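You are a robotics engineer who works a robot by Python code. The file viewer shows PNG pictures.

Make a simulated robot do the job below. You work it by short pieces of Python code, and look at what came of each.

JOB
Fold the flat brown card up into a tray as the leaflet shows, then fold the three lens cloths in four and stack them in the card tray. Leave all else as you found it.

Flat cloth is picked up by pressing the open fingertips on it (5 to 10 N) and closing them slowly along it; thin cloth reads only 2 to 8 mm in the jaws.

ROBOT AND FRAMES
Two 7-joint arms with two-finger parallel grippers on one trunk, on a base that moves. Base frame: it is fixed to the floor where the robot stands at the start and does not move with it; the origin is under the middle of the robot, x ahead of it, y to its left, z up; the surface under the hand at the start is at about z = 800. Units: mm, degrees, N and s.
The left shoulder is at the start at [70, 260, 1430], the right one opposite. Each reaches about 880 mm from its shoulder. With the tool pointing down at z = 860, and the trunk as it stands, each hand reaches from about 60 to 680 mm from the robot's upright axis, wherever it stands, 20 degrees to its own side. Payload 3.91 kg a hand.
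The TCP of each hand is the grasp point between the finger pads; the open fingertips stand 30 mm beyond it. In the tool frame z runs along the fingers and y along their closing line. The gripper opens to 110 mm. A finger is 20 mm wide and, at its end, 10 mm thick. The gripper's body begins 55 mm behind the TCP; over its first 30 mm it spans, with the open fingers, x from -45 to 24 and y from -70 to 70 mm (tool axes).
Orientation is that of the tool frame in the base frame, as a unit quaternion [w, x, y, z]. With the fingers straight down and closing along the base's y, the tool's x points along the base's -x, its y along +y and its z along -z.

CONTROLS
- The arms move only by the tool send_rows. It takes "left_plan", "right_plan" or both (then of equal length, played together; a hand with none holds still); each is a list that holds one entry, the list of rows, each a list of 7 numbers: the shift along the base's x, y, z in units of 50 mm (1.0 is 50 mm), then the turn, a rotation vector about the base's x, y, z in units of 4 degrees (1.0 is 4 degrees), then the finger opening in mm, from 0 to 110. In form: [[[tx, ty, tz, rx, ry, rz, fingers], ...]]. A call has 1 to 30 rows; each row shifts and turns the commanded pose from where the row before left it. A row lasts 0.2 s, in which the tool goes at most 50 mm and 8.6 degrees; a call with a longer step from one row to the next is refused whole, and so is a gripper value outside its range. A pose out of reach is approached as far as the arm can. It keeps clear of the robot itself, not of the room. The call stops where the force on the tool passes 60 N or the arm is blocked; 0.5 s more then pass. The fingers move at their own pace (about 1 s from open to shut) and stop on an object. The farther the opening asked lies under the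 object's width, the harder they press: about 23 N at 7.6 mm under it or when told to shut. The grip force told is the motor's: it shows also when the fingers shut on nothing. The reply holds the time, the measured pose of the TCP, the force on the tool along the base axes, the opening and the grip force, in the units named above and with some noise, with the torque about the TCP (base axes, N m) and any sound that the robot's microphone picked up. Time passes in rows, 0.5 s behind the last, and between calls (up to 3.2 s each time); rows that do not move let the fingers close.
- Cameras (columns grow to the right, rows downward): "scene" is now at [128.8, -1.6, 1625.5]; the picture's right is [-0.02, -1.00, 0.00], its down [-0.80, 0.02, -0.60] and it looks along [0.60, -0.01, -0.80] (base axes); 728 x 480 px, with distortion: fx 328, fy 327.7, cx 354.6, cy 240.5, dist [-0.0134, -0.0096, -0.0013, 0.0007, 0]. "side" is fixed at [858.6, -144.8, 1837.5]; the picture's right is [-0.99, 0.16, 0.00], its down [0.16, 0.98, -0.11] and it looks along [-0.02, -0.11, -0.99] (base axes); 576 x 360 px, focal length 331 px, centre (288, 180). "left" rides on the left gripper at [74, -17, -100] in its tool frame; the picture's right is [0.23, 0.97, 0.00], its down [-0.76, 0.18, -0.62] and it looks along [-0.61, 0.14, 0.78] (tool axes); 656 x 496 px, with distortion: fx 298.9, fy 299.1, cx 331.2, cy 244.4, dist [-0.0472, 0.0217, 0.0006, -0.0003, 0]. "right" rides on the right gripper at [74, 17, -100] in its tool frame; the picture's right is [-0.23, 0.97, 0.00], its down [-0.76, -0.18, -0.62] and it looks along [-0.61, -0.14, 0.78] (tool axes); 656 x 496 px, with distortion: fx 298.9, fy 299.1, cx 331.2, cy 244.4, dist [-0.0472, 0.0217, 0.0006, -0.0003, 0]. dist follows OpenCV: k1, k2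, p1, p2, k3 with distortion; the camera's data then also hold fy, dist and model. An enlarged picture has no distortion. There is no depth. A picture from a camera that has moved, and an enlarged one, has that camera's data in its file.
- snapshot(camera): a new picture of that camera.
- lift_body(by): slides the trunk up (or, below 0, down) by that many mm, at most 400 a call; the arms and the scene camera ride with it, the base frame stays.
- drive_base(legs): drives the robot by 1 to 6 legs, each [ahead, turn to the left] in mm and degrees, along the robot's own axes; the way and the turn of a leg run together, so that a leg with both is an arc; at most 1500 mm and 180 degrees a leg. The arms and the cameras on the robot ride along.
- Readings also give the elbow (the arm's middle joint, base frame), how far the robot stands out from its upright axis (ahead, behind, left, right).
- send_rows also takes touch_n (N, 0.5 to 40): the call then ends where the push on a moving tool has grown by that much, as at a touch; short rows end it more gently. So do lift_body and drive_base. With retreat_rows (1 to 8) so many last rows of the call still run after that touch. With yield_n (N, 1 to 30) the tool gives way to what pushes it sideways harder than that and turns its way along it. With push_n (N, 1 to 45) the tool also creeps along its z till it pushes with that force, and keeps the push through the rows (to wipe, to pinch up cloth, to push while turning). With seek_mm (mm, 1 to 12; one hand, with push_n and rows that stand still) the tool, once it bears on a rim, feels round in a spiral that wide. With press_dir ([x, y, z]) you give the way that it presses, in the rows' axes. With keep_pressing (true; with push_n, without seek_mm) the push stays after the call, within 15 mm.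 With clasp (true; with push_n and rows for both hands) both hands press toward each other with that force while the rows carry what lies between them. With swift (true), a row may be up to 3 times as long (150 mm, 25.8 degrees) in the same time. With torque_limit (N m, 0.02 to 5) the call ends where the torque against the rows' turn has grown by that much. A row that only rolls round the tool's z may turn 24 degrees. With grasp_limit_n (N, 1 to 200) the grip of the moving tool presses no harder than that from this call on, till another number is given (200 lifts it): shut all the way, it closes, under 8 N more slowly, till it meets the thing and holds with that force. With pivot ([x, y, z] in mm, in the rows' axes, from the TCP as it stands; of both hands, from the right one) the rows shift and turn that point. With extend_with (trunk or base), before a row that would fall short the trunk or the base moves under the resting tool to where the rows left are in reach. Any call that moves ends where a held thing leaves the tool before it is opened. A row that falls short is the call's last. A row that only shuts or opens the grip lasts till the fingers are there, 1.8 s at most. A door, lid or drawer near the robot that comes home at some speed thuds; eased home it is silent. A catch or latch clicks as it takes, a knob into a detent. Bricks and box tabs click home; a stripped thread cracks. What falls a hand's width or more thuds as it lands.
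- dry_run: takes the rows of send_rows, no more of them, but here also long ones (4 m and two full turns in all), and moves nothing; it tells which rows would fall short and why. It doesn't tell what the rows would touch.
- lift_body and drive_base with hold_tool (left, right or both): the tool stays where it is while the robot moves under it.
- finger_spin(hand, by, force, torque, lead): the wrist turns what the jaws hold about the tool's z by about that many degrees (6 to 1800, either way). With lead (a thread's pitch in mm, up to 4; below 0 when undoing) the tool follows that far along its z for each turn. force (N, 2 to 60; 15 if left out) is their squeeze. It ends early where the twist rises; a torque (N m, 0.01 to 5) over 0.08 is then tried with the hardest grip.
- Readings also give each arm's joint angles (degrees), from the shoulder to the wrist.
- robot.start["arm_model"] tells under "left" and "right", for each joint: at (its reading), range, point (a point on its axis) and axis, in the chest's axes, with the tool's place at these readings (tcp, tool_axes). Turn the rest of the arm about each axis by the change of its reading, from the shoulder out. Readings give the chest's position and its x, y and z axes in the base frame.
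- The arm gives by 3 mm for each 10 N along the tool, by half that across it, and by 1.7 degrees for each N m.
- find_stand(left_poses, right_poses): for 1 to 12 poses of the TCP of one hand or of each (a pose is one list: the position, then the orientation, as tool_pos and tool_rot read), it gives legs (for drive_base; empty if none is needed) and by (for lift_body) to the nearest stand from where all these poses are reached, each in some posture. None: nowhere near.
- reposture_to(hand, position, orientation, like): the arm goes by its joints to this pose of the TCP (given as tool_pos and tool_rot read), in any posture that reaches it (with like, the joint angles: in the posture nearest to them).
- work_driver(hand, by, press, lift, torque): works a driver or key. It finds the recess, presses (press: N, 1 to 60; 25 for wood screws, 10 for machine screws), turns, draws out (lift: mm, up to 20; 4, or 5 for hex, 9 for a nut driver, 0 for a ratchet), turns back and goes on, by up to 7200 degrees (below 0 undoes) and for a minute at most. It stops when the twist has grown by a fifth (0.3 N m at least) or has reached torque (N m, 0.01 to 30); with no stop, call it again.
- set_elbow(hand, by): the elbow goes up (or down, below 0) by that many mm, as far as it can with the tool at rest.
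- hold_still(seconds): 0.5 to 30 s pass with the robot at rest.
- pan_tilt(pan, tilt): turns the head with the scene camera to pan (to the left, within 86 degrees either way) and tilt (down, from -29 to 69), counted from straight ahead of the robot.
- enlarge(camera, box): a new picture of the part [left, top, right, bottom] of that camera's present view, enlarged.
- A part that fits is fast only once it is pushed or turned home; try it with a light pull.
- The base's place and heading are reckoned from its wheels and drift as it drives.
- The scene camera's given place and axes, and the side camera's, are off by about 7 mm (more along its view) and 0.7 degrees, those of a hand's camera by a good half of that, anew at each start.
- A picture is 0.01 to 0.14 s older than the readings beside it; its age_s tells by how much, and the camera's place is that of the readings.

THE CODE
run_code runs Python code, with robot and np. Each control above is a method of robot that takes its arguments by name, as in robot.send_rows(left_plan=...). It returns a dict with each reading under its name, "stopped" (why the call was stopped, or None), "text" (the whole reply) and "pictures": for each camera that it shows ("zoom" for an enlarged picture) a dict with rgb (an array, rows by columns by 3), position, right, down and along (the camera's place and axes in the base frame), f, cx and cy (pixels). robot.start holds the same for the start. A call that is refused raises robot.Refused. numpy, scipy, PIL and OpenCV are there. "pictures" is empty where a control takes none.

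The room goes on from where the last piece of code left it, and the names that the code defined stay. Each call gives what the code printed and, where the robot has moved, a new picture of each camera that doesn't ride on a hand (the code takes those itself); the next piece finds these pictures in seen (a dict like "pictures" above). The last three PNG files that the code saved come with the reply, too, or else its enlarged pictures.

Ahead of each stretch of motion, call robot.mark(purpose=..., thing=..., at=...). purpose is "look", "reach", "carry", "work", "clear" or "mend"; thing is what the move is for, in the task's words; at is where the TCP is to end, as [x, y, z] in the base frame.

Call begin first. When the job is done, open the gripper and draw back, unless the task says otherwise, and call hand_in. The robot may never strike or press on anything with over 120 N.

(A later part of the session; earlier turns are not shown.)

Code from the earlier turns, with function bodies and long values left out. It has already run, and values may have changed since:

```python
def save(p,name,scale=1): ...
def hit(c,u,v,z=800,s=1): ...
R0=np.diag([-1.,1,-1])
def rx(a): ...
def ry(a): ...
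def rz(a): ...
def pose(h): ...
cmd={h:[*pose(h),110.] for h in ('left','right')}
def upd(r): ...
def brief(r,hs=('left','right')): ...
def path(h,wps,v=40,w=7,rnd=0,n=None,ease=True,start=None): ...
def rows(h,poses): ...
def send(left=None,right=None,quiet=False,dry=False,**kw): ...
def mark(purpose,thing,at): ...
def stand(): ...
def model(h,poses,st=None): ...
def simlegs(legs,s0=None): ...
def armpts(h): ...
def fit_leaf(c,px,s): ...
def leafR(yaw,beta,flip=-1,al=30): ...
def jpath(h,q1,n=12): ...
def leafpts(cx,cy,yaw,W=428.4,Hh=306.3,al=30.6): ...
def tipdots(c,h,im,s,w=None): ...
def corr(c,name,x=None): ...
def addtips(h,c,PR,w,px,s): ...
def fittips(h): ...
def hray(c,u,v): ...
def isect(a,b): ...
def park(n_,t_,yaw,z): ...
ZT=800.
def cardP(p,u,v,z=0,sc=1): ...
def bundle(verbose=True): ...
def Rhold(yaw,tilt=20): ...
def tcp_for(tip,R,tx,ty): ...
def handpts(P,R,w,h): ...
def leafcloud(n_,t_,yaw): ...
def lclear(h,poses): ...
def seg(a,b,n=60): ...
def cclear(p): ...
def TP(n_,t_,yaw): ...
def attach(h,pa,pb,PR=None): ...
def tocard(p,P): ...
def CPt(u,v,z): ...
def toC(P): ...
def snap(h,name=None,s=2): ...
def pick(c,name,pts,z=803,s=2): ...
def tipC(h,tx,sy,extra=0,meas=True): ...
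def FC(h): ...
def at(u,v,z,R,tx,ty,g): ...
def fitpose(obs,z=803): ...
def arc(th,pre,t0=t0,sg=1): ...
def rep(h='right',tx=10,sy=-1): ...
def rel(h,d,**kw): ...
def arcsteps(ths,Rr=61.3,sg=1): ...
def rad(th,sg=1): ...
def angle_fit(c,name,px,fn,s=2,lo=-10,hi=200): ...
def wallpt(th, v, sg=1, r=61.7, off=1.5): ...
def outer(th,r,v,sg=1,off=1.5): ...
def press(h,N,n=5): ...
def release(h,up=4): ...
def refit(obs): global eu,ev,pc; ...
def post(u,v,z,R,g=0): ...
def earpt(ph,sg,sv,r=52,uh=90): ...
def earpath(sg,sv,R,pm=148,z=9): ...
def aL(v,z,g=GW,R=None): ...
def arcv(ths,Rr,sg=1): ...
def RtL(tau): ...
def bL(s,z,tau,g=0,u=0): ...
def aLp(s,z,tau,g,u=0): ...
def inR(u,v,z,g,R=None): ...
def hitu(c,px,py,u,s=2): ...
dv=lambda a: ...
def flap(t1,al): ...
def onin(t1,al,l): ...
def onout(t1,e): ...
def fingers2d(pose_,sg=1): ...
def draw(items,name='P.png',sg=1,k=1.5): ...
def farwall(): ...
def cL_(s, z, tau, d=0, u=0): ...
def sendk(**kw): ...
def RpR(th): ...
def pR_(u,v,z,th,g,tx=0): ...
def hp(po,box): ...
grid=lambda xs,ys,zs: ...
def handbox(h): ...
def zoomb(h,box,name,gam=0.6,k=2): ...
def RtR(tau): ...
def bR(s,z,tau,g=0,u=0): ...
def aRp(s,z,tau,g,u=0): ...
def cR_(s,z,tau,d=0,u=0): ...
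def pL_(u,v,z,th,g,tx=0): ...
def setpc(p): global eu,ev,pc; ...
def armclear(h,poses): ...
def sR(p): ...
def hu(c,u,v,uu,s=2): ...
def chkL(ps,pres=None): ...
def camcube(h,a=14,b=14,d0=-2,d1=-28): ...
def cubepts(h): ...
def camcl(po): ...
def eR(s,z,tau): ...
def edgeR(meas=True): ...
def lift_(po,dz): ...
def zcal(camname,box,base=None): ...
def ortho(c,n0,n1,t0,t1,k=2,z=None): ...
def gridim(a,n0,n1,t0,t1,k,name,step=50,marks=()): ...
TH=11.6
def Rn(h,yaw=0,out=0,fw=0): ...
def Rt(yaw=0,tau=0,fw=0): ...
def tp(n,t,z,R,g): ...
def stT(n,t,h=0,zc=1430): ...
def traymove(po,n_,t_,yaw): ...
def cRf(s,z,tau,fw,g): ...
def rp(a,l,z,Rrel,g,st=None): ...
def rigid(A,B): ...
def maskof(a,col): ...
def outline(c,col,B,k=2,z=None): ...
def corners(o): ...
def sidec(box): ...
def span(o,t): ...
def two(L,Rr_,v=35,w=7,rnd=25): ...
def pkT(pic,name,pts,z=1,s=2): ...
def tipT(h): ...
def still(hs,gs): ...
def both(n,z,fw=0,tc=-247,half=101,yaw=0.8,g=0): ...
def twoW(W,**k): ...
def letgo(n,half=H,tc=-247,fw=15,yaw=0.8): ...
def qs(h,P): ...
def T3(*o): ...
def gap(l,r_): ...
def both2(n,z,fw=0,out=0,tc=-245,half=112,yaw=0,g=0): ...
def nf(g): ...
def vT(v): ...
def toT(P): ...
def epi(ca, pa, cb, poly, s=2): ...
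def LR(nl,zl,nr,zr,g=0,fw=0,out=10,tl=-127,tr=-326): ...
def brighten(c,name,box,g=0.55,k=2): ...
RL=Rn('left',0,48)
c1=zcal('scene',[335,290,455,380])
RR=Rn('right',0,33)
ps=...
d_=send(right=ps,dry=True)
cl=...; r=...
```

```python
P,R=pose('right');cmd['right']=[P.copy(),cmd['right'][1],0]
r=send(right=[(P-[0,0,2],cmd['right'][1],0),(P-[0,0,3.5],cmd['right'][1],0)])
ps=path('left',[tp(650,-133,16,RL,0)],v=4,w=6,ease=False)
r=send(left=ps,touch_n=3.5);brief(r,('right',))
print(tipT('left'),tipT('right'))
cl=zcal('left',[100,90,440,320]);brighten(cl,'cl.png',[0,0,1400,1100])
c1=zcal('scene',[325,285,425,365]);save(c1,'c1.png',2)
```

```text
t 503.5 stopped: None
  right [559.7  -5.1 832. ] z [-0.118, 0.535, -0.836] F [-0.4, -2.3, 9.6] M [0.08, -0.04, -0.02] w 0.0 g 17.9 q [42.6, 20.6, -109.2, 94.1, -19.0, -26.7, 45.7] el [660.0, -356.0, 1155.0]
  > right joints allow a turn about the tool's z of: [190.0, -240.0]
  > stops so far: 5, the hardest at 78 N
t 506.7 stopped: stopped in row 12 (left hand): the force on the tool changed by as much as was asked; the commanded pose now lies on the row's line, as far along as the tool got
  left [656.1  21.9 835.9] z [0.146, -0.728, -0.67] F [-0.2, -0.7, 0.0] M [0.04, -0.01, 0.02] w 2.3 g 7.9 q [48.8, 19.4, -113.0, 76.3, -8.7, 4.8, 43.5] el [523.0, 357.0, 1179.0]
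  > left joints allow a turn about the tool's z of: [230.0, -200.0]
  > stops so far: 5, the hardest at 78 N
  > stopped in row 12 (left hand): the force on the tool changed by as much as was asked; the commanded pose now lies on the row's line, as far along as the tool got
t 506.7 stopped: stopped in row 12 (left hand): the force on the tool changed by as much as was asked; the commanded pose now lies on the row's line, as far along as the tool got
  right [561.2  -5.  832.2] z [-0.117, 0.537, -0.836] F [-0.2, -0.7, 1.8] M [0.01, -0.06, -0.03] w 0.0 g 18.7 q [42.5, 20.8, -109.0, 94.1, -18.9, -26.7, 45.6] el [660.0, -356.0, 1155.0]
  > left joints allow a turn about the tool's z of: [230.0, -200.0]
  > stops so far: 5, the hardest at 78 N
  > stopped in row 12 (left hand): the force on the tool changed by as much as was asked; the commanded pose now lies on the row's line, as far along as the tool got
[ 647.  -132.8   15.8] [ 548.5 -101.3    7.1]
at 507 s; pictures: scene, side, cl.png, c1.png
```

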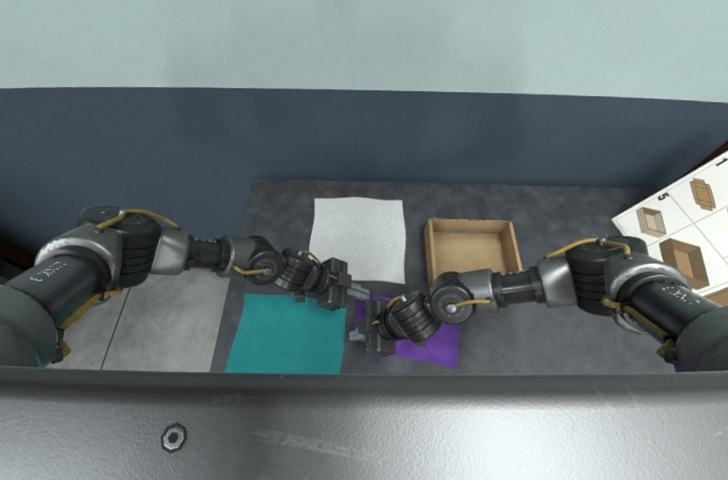

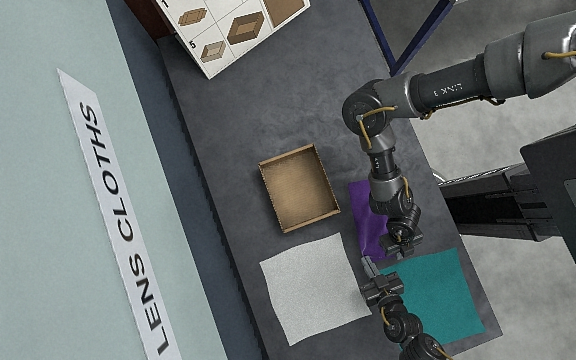

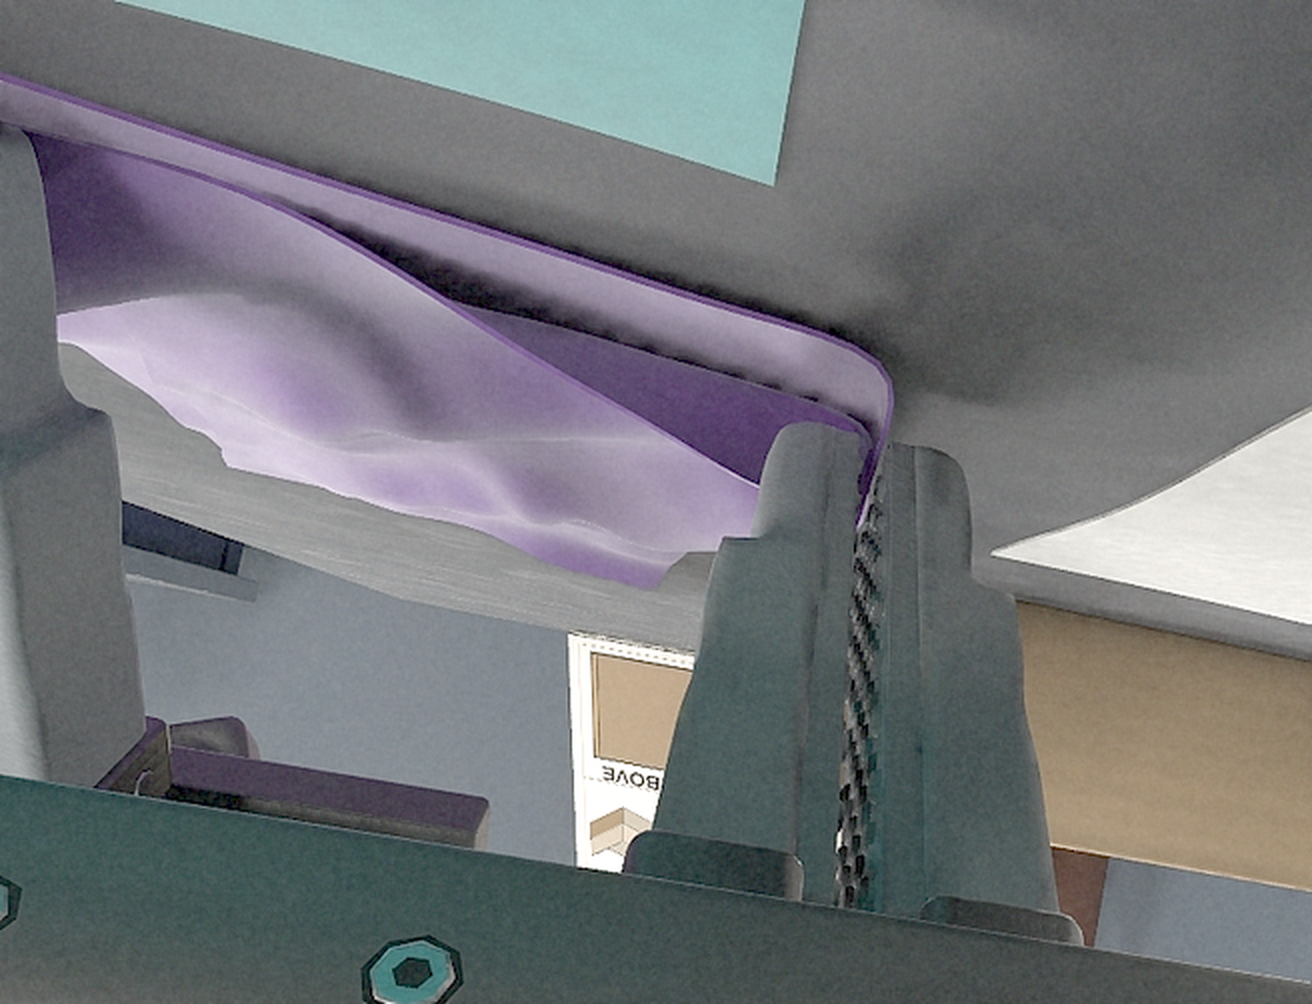

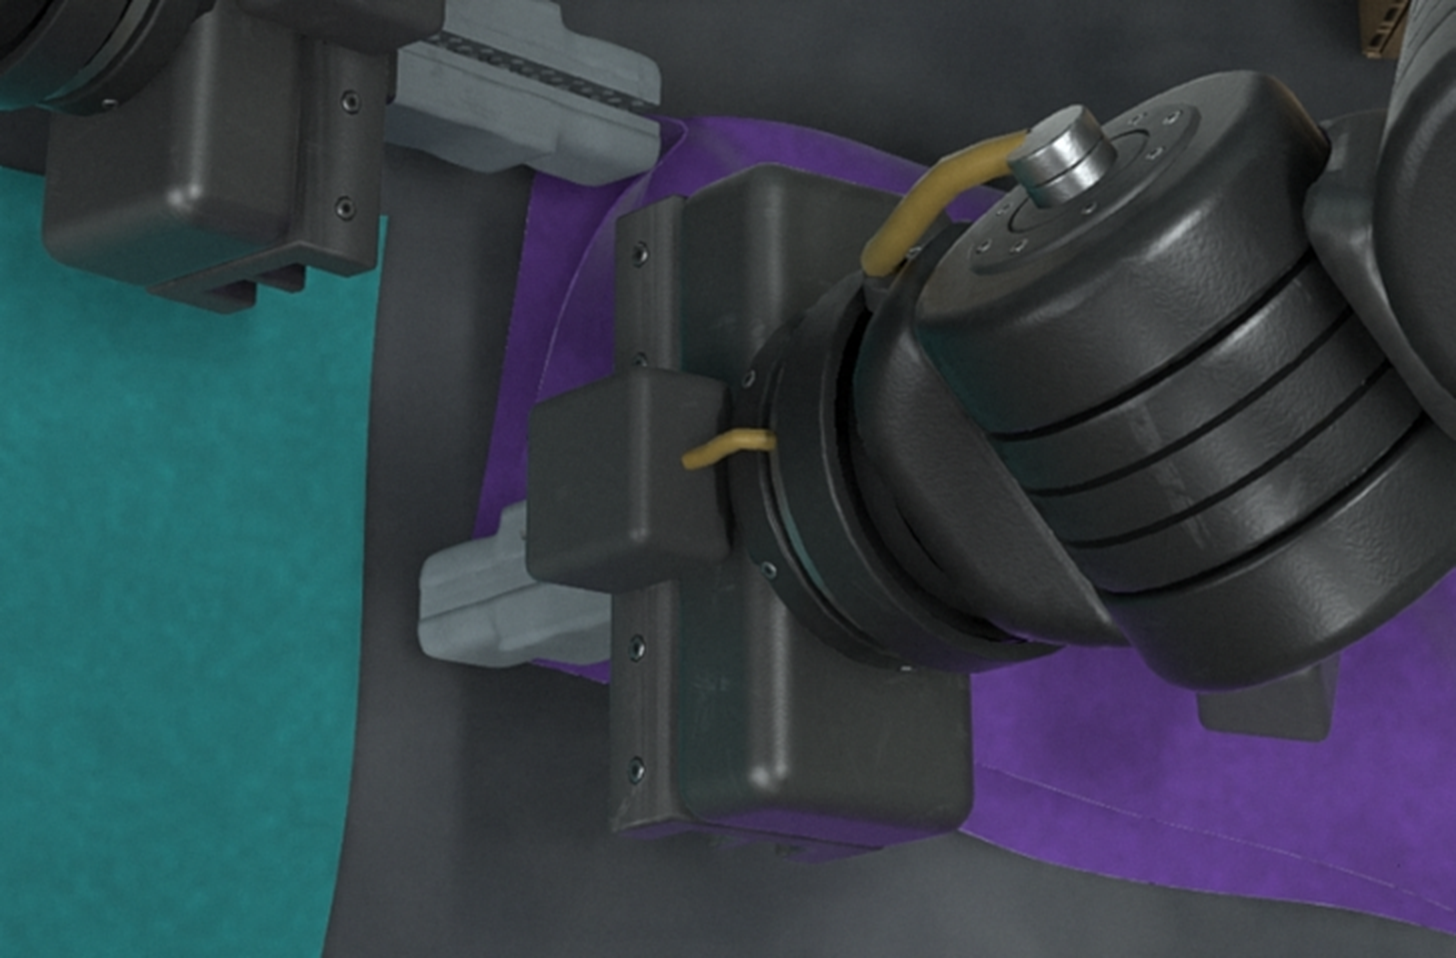

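```python
cmd['left'][2]=0
Lw=[tp(650,-132,17,RL,12),tp(656,-130,18,RL,26),tp(658,-110,36,RL,36),tp(650,-85,62,RL,44)]
Rw=[tp(548,-104,20,RR,0),tp(545,-140,55,Rn('right',0,26),10),tp(545,-215,80,Rn('right',-15,14),40)]
Lp=Lw[:2]+[Lw[1]]+path('left',Lw[2:],v=22,start=Lw[1])
Rp=[tuple(cmd['right'])]*1+path('right',Rw,v=28,w=6,rnd=10)
mark('clear','purple lens cloth',Lw[-1][0])
d_=send(left=Lp,right=Rp,dry=True)
r=send(left=Lp,right=Rp,grasp_limit_n=200)
cl=zcal('left',[100,60,440,320]);brighten(cl,'cl.png',[0,0,1400,1100])
c1=zcal('scene',[335,280,485,380]);save(c1,'c1.png',2)
pr=snap('right','r.png',2)
```

```text
every row is in reach
t 509.2 stopped: None
  left [648.4  69.8 881.9] z [0.153, -0.725, -0.672] F [-0.2, -0.4, -0.4] M [-0.01, -0.03, 0.03] w 45.0 g 0.0 q [53.4, 28.8, -112.3, 88.6, -11.0, 2.4, 43.1] el [512.0, 414.0, 1214.0]
  right [ 577.9 -109.1  912.5] z [0.019, 0.244, -0.97] F [-0.4, -0.6, 1.0] M [0.05, -0.04, 0.0] w 40.1 g 0.0 q [53.6, 26.2, -107.7, 118.3, -54.9, -47.6, 93.3] el [706.0, -380.0, 1213.0]
  > left joints allow a turn about the tool's z of: [230.0, -170.0]
  > right joints allow a turn about the tool's z of: [80.0, -280.0]
  > stops so far: 5, the hardest at 78 N
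at 509 s; pictures: scene, side, cl.png, c1.png, r.png
```

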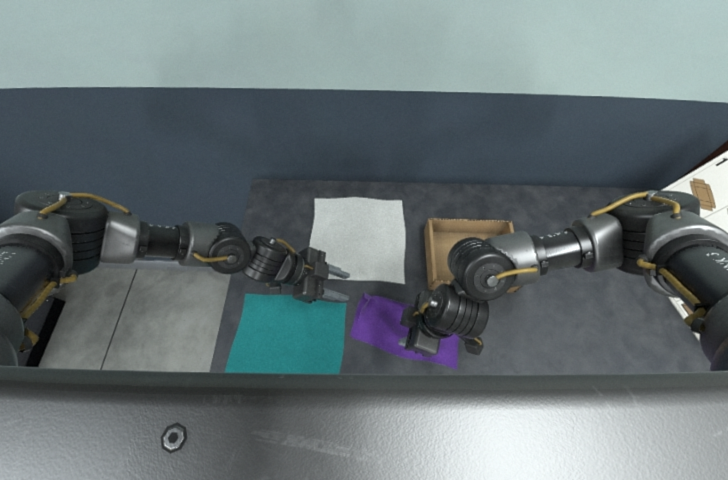

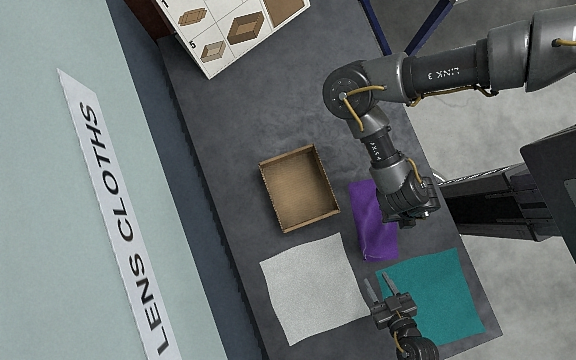

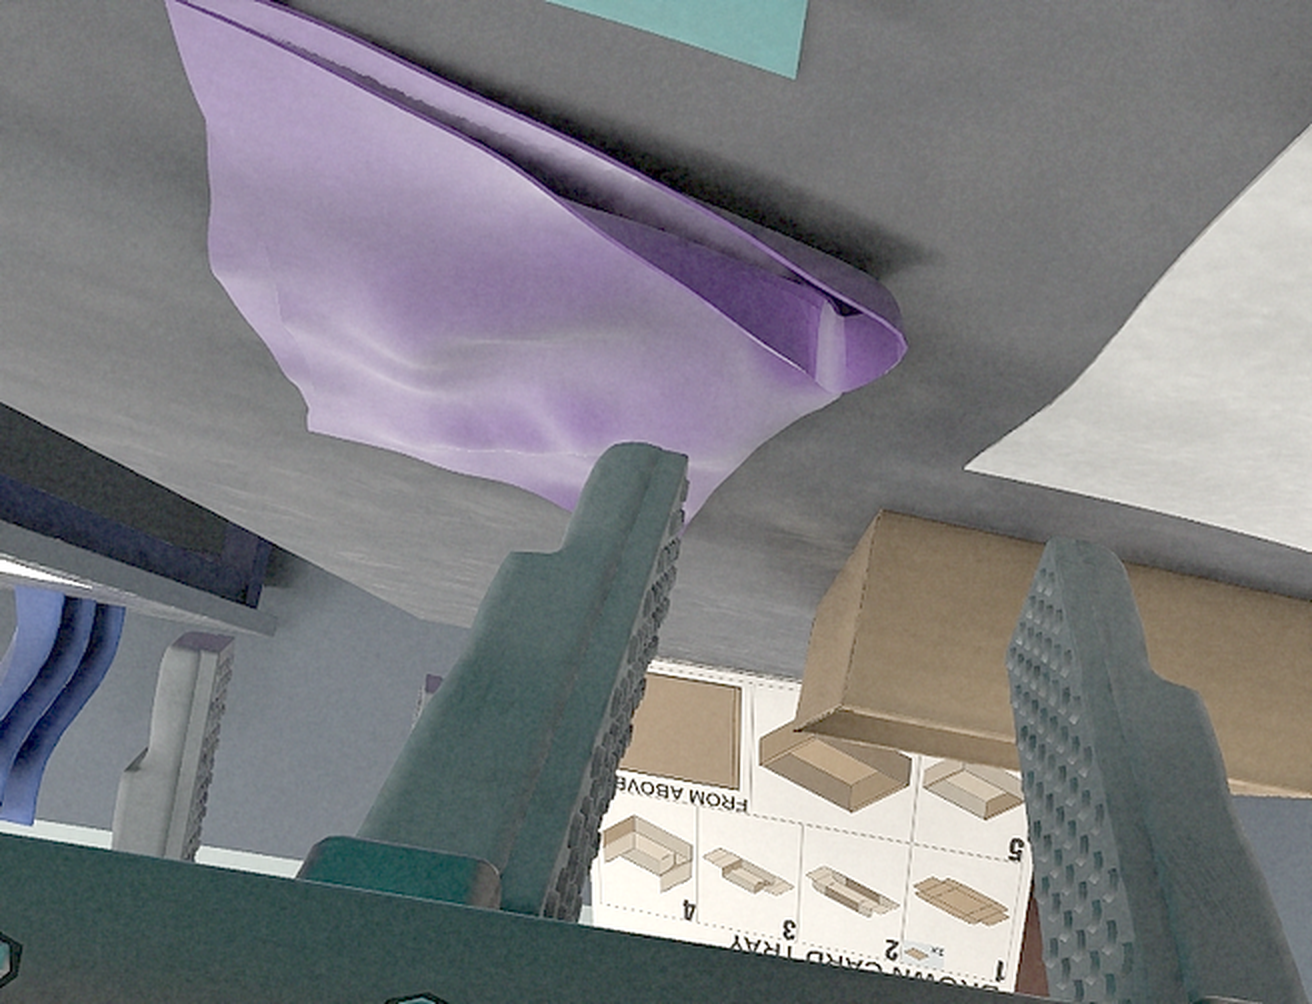

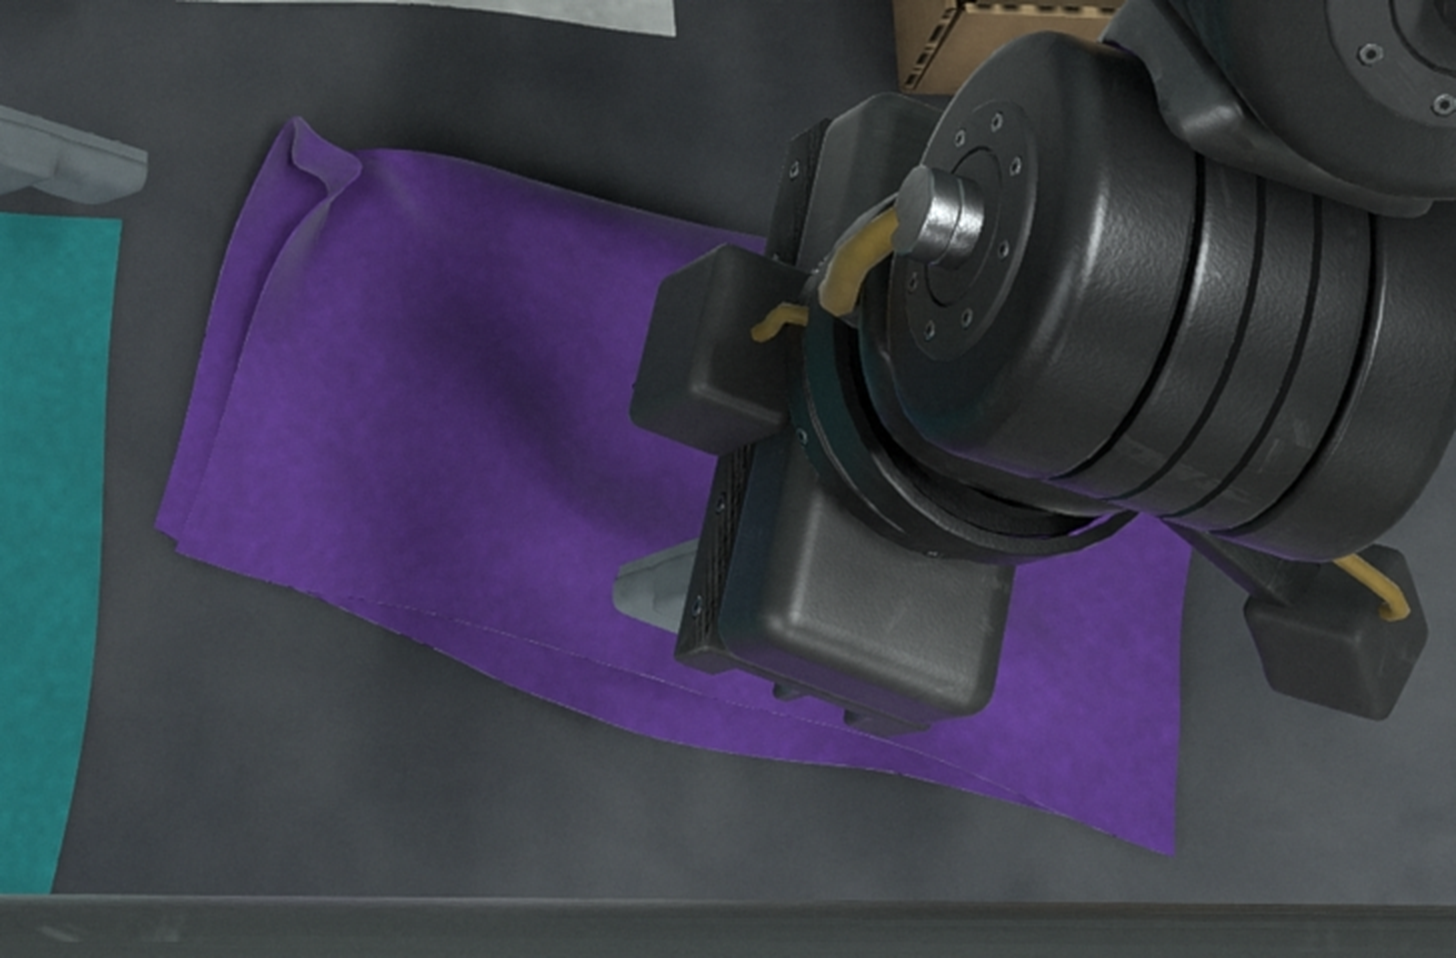

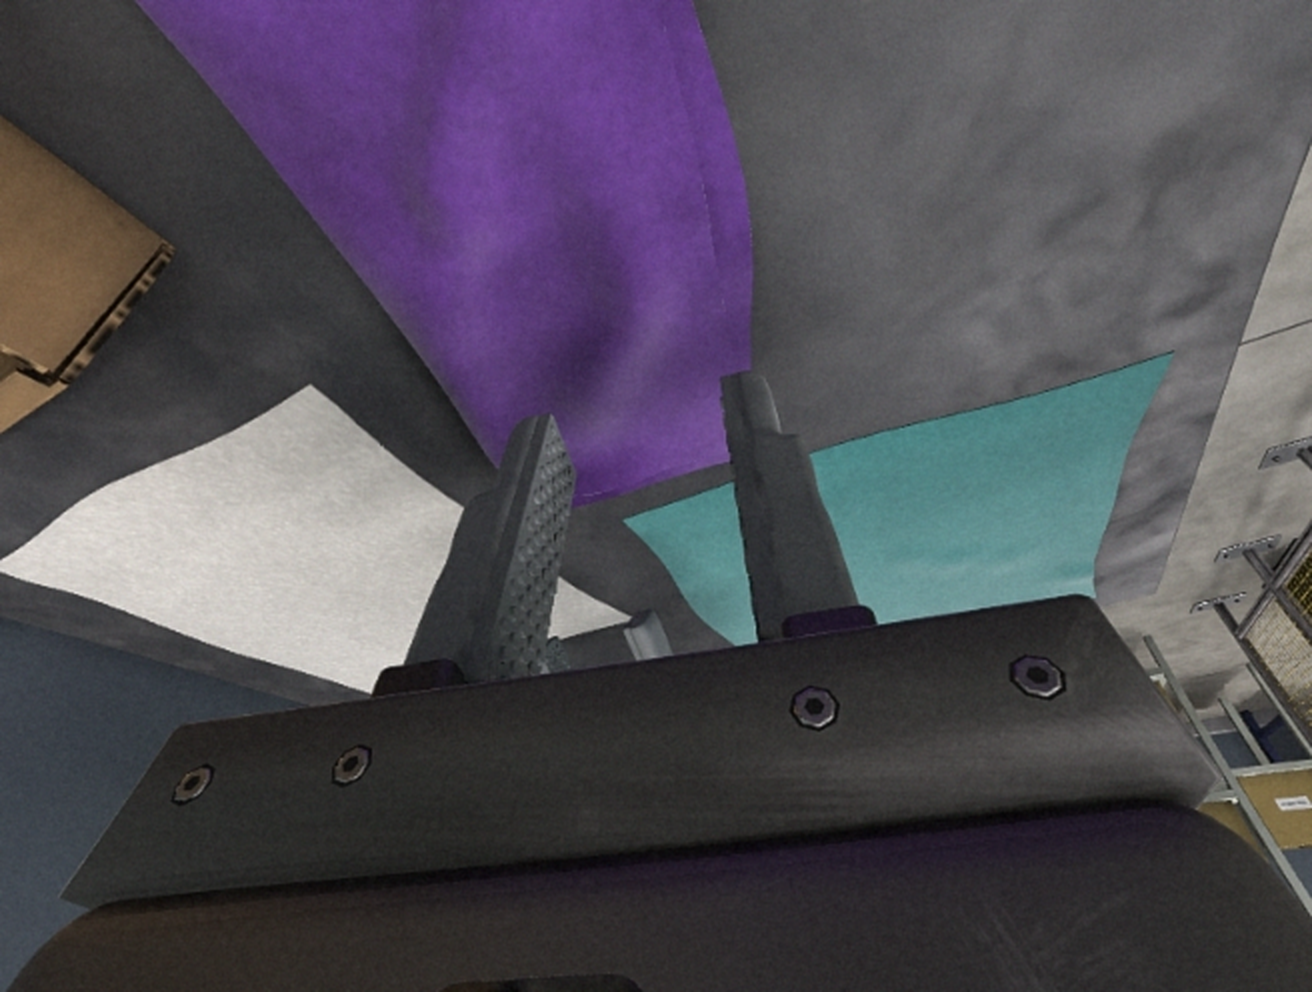

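```python
print([toT(hit(c1,u,v,ZT+2,2))[:2].round(1).tolist() for u,v in [(176,551),(154,527),(1173,855),(1188,550),(640,731),(660,682),(297,117),(400,149),(760,238)]])
c3=sidec([335,165,435,275]);save(c3,'c3.png',2)
a=ortho(c3,460,700,-400,-70,3,ZT+4);b=ortho(c1,460,700,-400,-70,3,ZT+4)
gridim(a,460,700,-400,-70,3,'o.png',20);gridim(b,460,700,-400,-70,3,'o2.png',20)
```

```text
[[545.4, -100.4], [551.1, -94.7], [482.1, -341.6], [554.0, -353.6], [506.2, -215.0], [517.8, -220.3], [660.2, -128.6], [652.2, -156.2], [630.9, -250.7]]
at 509 s; pictures: c3.png, o.png, o2.png
```

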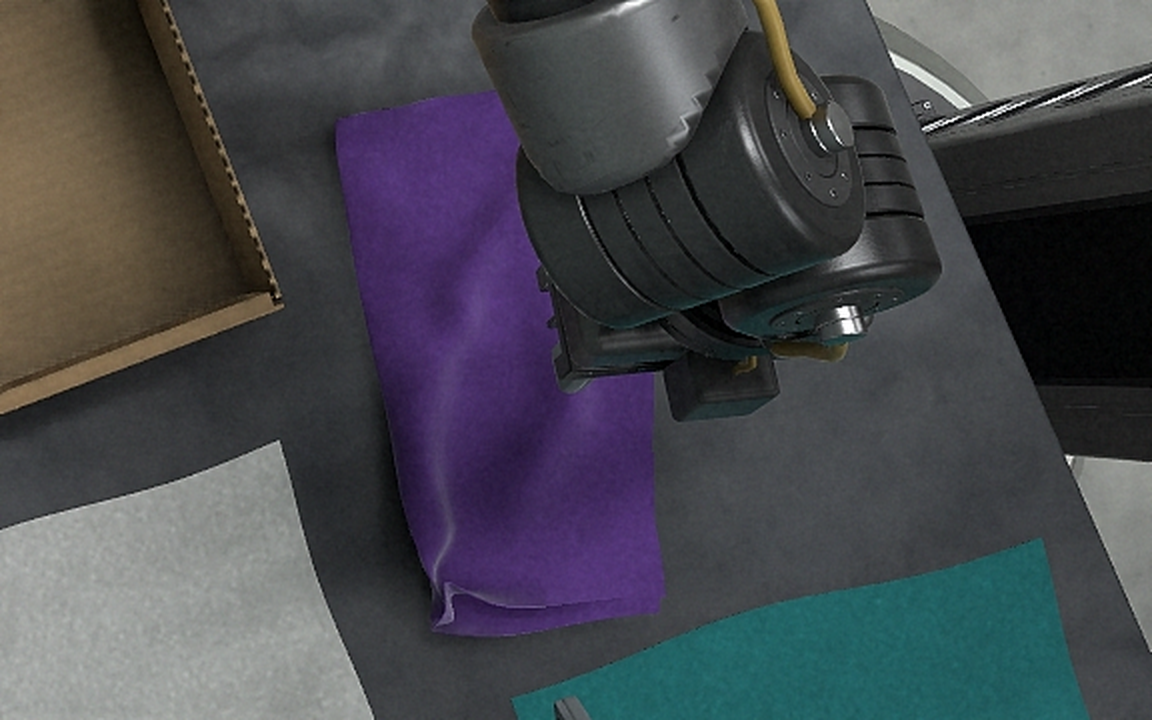

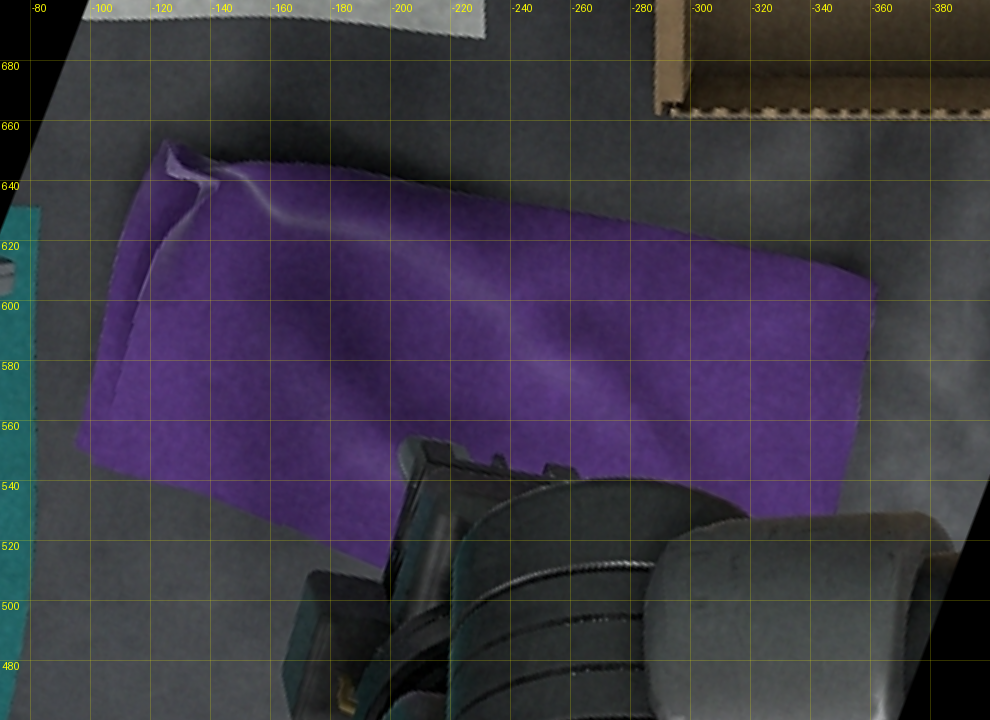

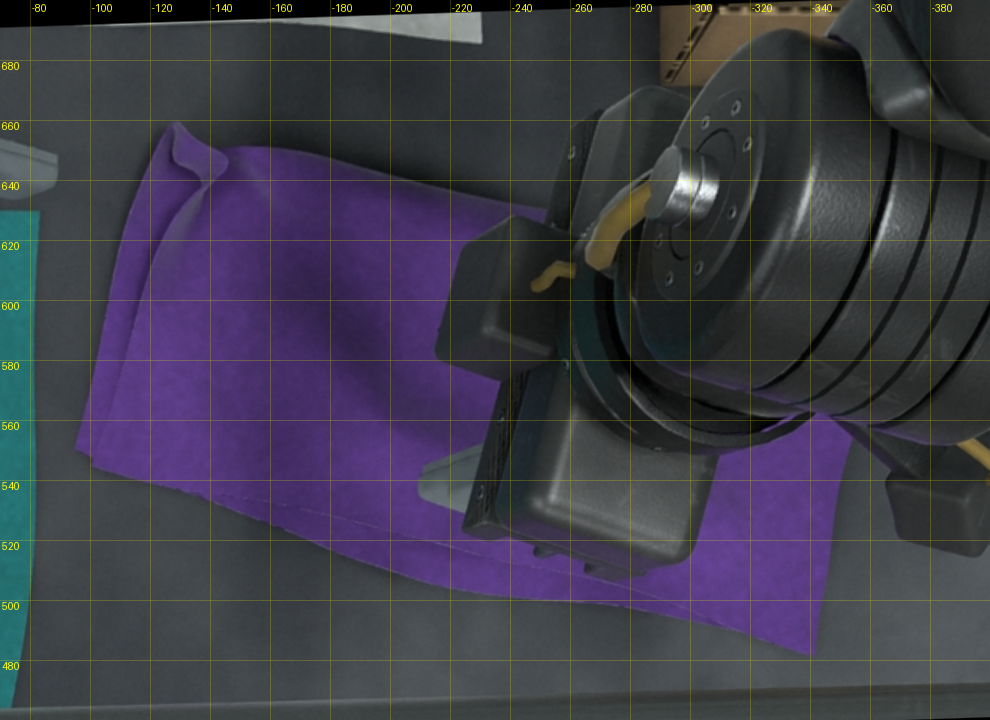

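```python
def Ra(yaw=0,tau=0,fw=0): return rz(TH+yaw)@ry(fw)@rx(tau)@rz(180)@R0     # closing line along t, camera away from the robot
Y2=-11.5
ps=path('right',[tp(585,-228,55,Ra(Y2-45,5),80),tp(614,-234.5,34,Ra(Y2),101),tp(614,-234.5,12,Ra(Y2),101)],v=30,w=8,rnd=10)
m=model('right',ps);print(len(ps),[x[0].round() for x in m[::4]],m[-1][0].round(),max(x[1] for x in m),[gap(cmd['left'],p) for p in ps])
d_=send(right=ps,dry=True)
st_=tp(572,-228,2,Ra(Y2),0)
p2=path('right',[tp(572,-228,95,Ra(Y2,4),0),tp(660,-250,165,Ra(-5,10),0),tp(760,-320,160,Ra(0,6),0),tp(760,-320,85,Ra(0,3),0),tp(760,-413,8,Ra(0,0),0)],v=35,w=7,rnd=20,start=st_)
m=model('right',ps+p2)[len(ps):];print(len(p2));
for x in m[::2]: print(x[0].round(),round(x[1],1),round(x[2],1))
```

```text
15 [array([  54.,   26., -108.,  117.,  -55.,  -47.,   90.]), array([  58.,   20., -113.,  111.,  -59.,  -42.,   69.]), array([  62.,   16., -118.,  105.,  -58.,  -37.,   41.]), array([  65.,   13., -124.,   98.,  -53.,  -29.,    9.])] [  64.   11. -125.   93.  -50.  -28.    3.] 0.0011880361405996716 [157, 153, 149, 146, 143, 136, 129, 124, 120, 117, 115, 115, 115, 116, 116]
every row is in reach
17
[  62.   11. -126.   99.  -52.  -34.    8.] 0.0 0.0
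[  68.   14. -124.  112.  -57.  -35.   17.] 0.0 0.0
[  75.   20. -121.  116.  -55.  -29.   10.] 0.0 0.0
[  81.   26. -118.  114.  -53.  -21.   -2.] 0.0 0.0
[  83.   28. -119.  105.  -52.  -12.  -14.] 0.0 0.0
[  83.   28. -121.   94.  -51.   -6.  -24.] 0.0 0.0
[  76.   24. -124.   84.  -47.   -7.  -28.] 0.0 0.0
[  72.   26. -127.   77.  -42.   -6.  -35.] 0.0 0.0
[  69.   26. -129.   71.  -39.   -4.  -39.] 0.0 0.0
at 509 s; pictures: scene, side
```

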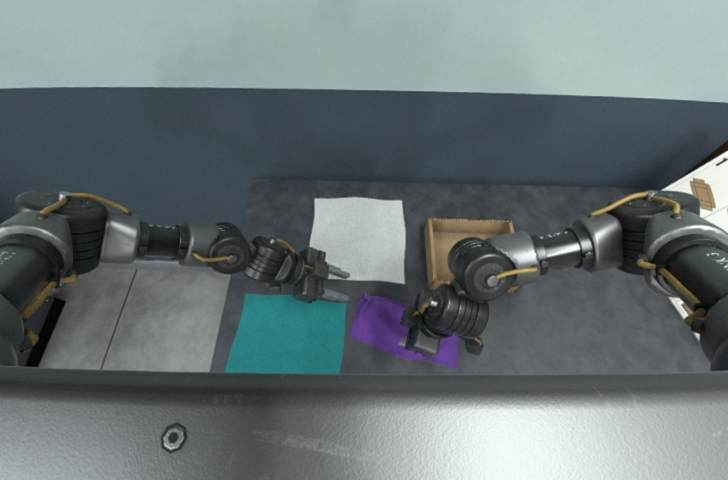

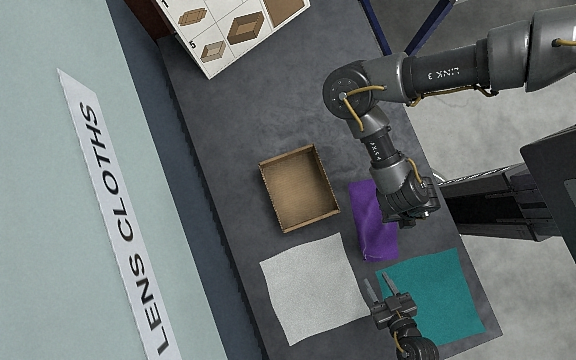

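```python
ps=path('right',[tp(585,-228,58,Ra(Y2-45,5),80),tp(614,-234.5,30,Ra(Y2),101)],v=30,w=8,rnd=10)
mark('reach','purple lens cloth',tp(614,-234.5,2,Ra(Y2),101)[0])
r=send(right=ps)
print(tipT('right'))
pr=snap('right','r.png',2)
c1=zcal('scene',[335,280,485,380]);save(c1,'c1.png',2)
```

```text
t 512.5 stopped: None
  right [ 650.7 -106.5  862.9] z [-0.006, 0.006, -1.0] F [0.0, -0.8, 0.8] M [0.11, 0.01, 0.01] w 101.1 g 0.0 q [66.0, 12.3, -124.5, 96.7, -52.2, -27.4, 5.1] el [743.0, -284.0, 1261.0]
  > right joints allow a turn about the tool's z of: [180.0, -190.0]
  > stops so far: 5, the hardest at 78 N
[ 615.9 -235.    32.9]
at 512 s; pictures: scene, side, r.png, c1.png
```

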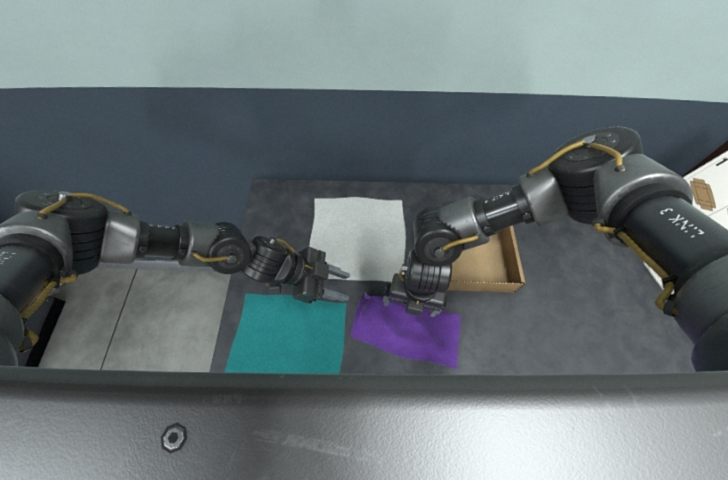

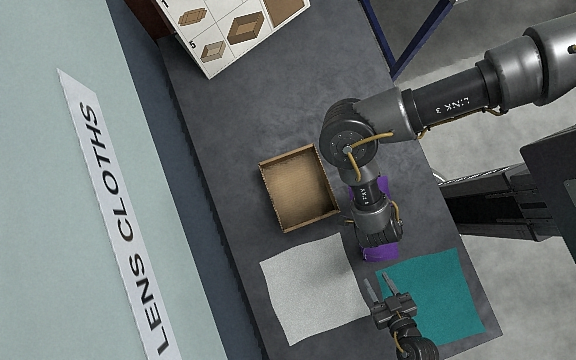

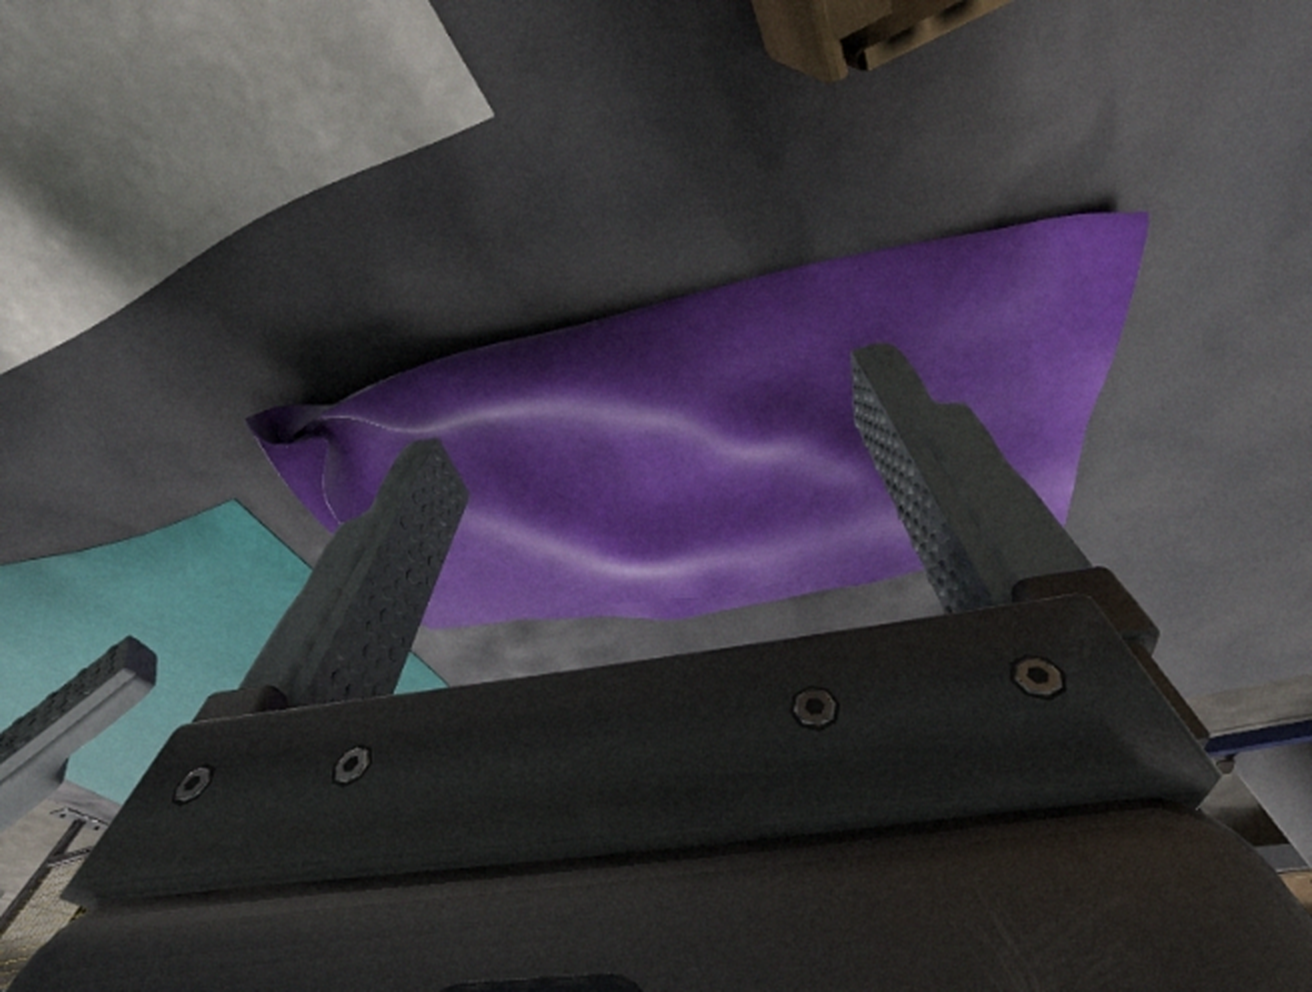

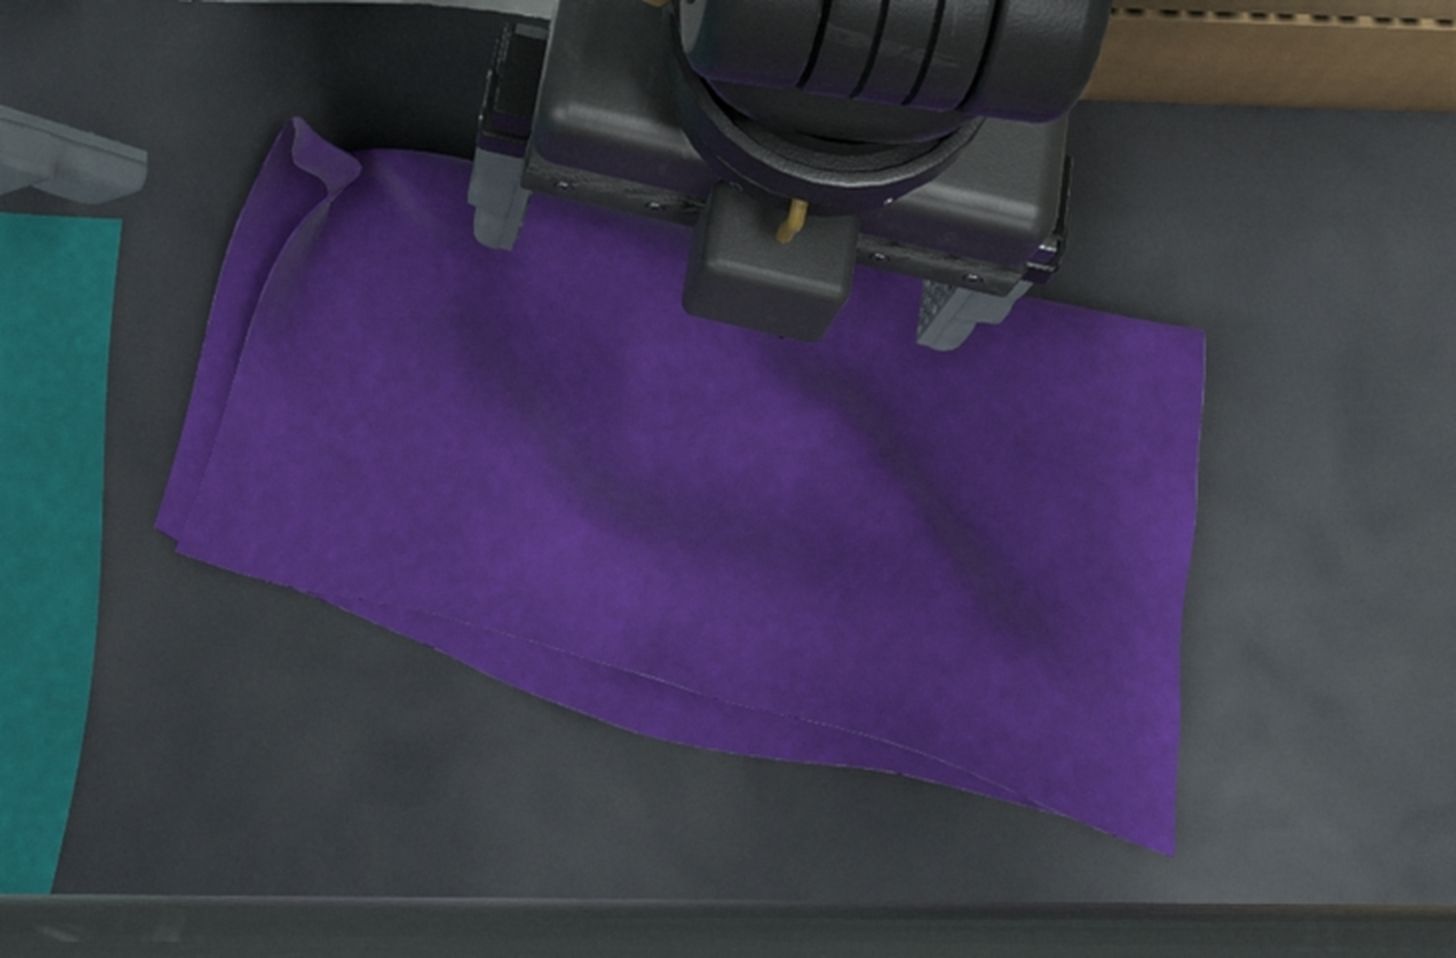

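```python
PR=corr(pr,'right')
print('R end',T3((PR,1149,212,2),(c1,1205,330,2)),'L end',T3((PR,247,418,2),(c1,297,117,2)))
creaseR=[(330,400),(400,372),(470,348),(560,329),(660,301),(780,270),(900,247),(1000,228),(1085,212),(1149,212)]
for p in [(400,149),(460,156),(1050,301),(1130,316)]: print(p,epi(c1,p,PR,creaseR))
cside=[(432,590),(415,545),(398,480),(385,400),(370,320),(352,230),(340,160),(336,120)]
for p in creaseR[1:-1]: print('side',p,epi(PR,p,c3,cside))
```

```text
R end ([607.5, -361.4, 10.9], [0.3, 0.3]) L end ([655.2, -128.4, 15.5], [0.3, 0.3])
(400, 149) (array([ 648.4, -155.5,   13. ]), [0.0, 0.0], array([338., 397.]))
(460, 156) (array([ 647.2, -171.3,   12.3]), [0.0, 0.0], array([386., 378.]))
(1050, 301) (array([ 616.1, -324.8,    3.6]), [0.0, 0.0], array([971., 233.]))
(1130, 316) (array([ 612.2, -344.4,    5.4]), [0.1, 0.1], array([1059.,  217.]))
side (400, 372) (array([ 645.6, -172.7,    7.4]), [0.0, 0.0], array([410., 527.]))
side (470, 348) (array([ 642.4, -193.5,    4.4]), [0.0, 0.0], array([399., 482.]))
side (560, 329) (array([ 636.7, -219.3,    4.9]), [0.0, 0.0], array([389., 426.]))
side (660, 301) (array([ 629. , -245.5,   -5.1]), [0.0, 0.0], array([379., 367.]))
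side (780, 270) (array([ 621.1, -279. ,  -11.2]), [0.1, 0.1], array([365., 296.]))
side (900, 247) (array([ 617.3, -309.2,   -2.6]), [0.1, 0.1], array([353., 233.]))
side (1000, 228) (array([ 612.5, -333.1,   -0.6]), [0.0, 0.0], array([344., 183.]))
side (1085, 212) (array([ 606.5, -354.5,   -3.2]), [0.0, 0.0], array([338., 137.]))
at 512 s; pictures: none, as the robot has not moved
```

```python
mark('work','purple lens cloth',tp(616,-233,2,Ra(Y2),101)[0])
r=send(right=path('right',[tp(616,-233,5,Ra(Y2),101)],v=12),quiet=True);print(tipT('right'))
r=send(**still(('right',),[101]*6+[95,89,83,77,71,65,59,53,47,47]),push_n=7)
print(tipT('right'))
pr=snap('right','r.png',2)
c1=zcal('scene',[335,280,485,380]);save(c1,'c1.png',2)
cl=zcal('left',[100,60,440,320]);brighten(cl,'cl.png',[0,0,1400,1100])
```

```text
[ 617.5 -233.3    8.6]
t 518.1 stopped: None
  right [ 651.9 -103.7  832. ] z [-0.0, 0.002, -1.0] F [-0.7, -0.4, 7.0] M [0.07, 0.0, 0.01] w 46.4 g 1.0 q [62.6, 11.0, -125.3, 90.1, -49.0, -27.0, 0.7] el [731.0, -279.0, 1240.0]
  > right joints allow a turn about the tool's z of: [210.0, -180.0]
  > stops so far: 5, the hardest at 78 N
[ 617.7 -232.6    2. ]
at 518 s; pictures: scene, side, r.png, c1.png, cl.png
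```

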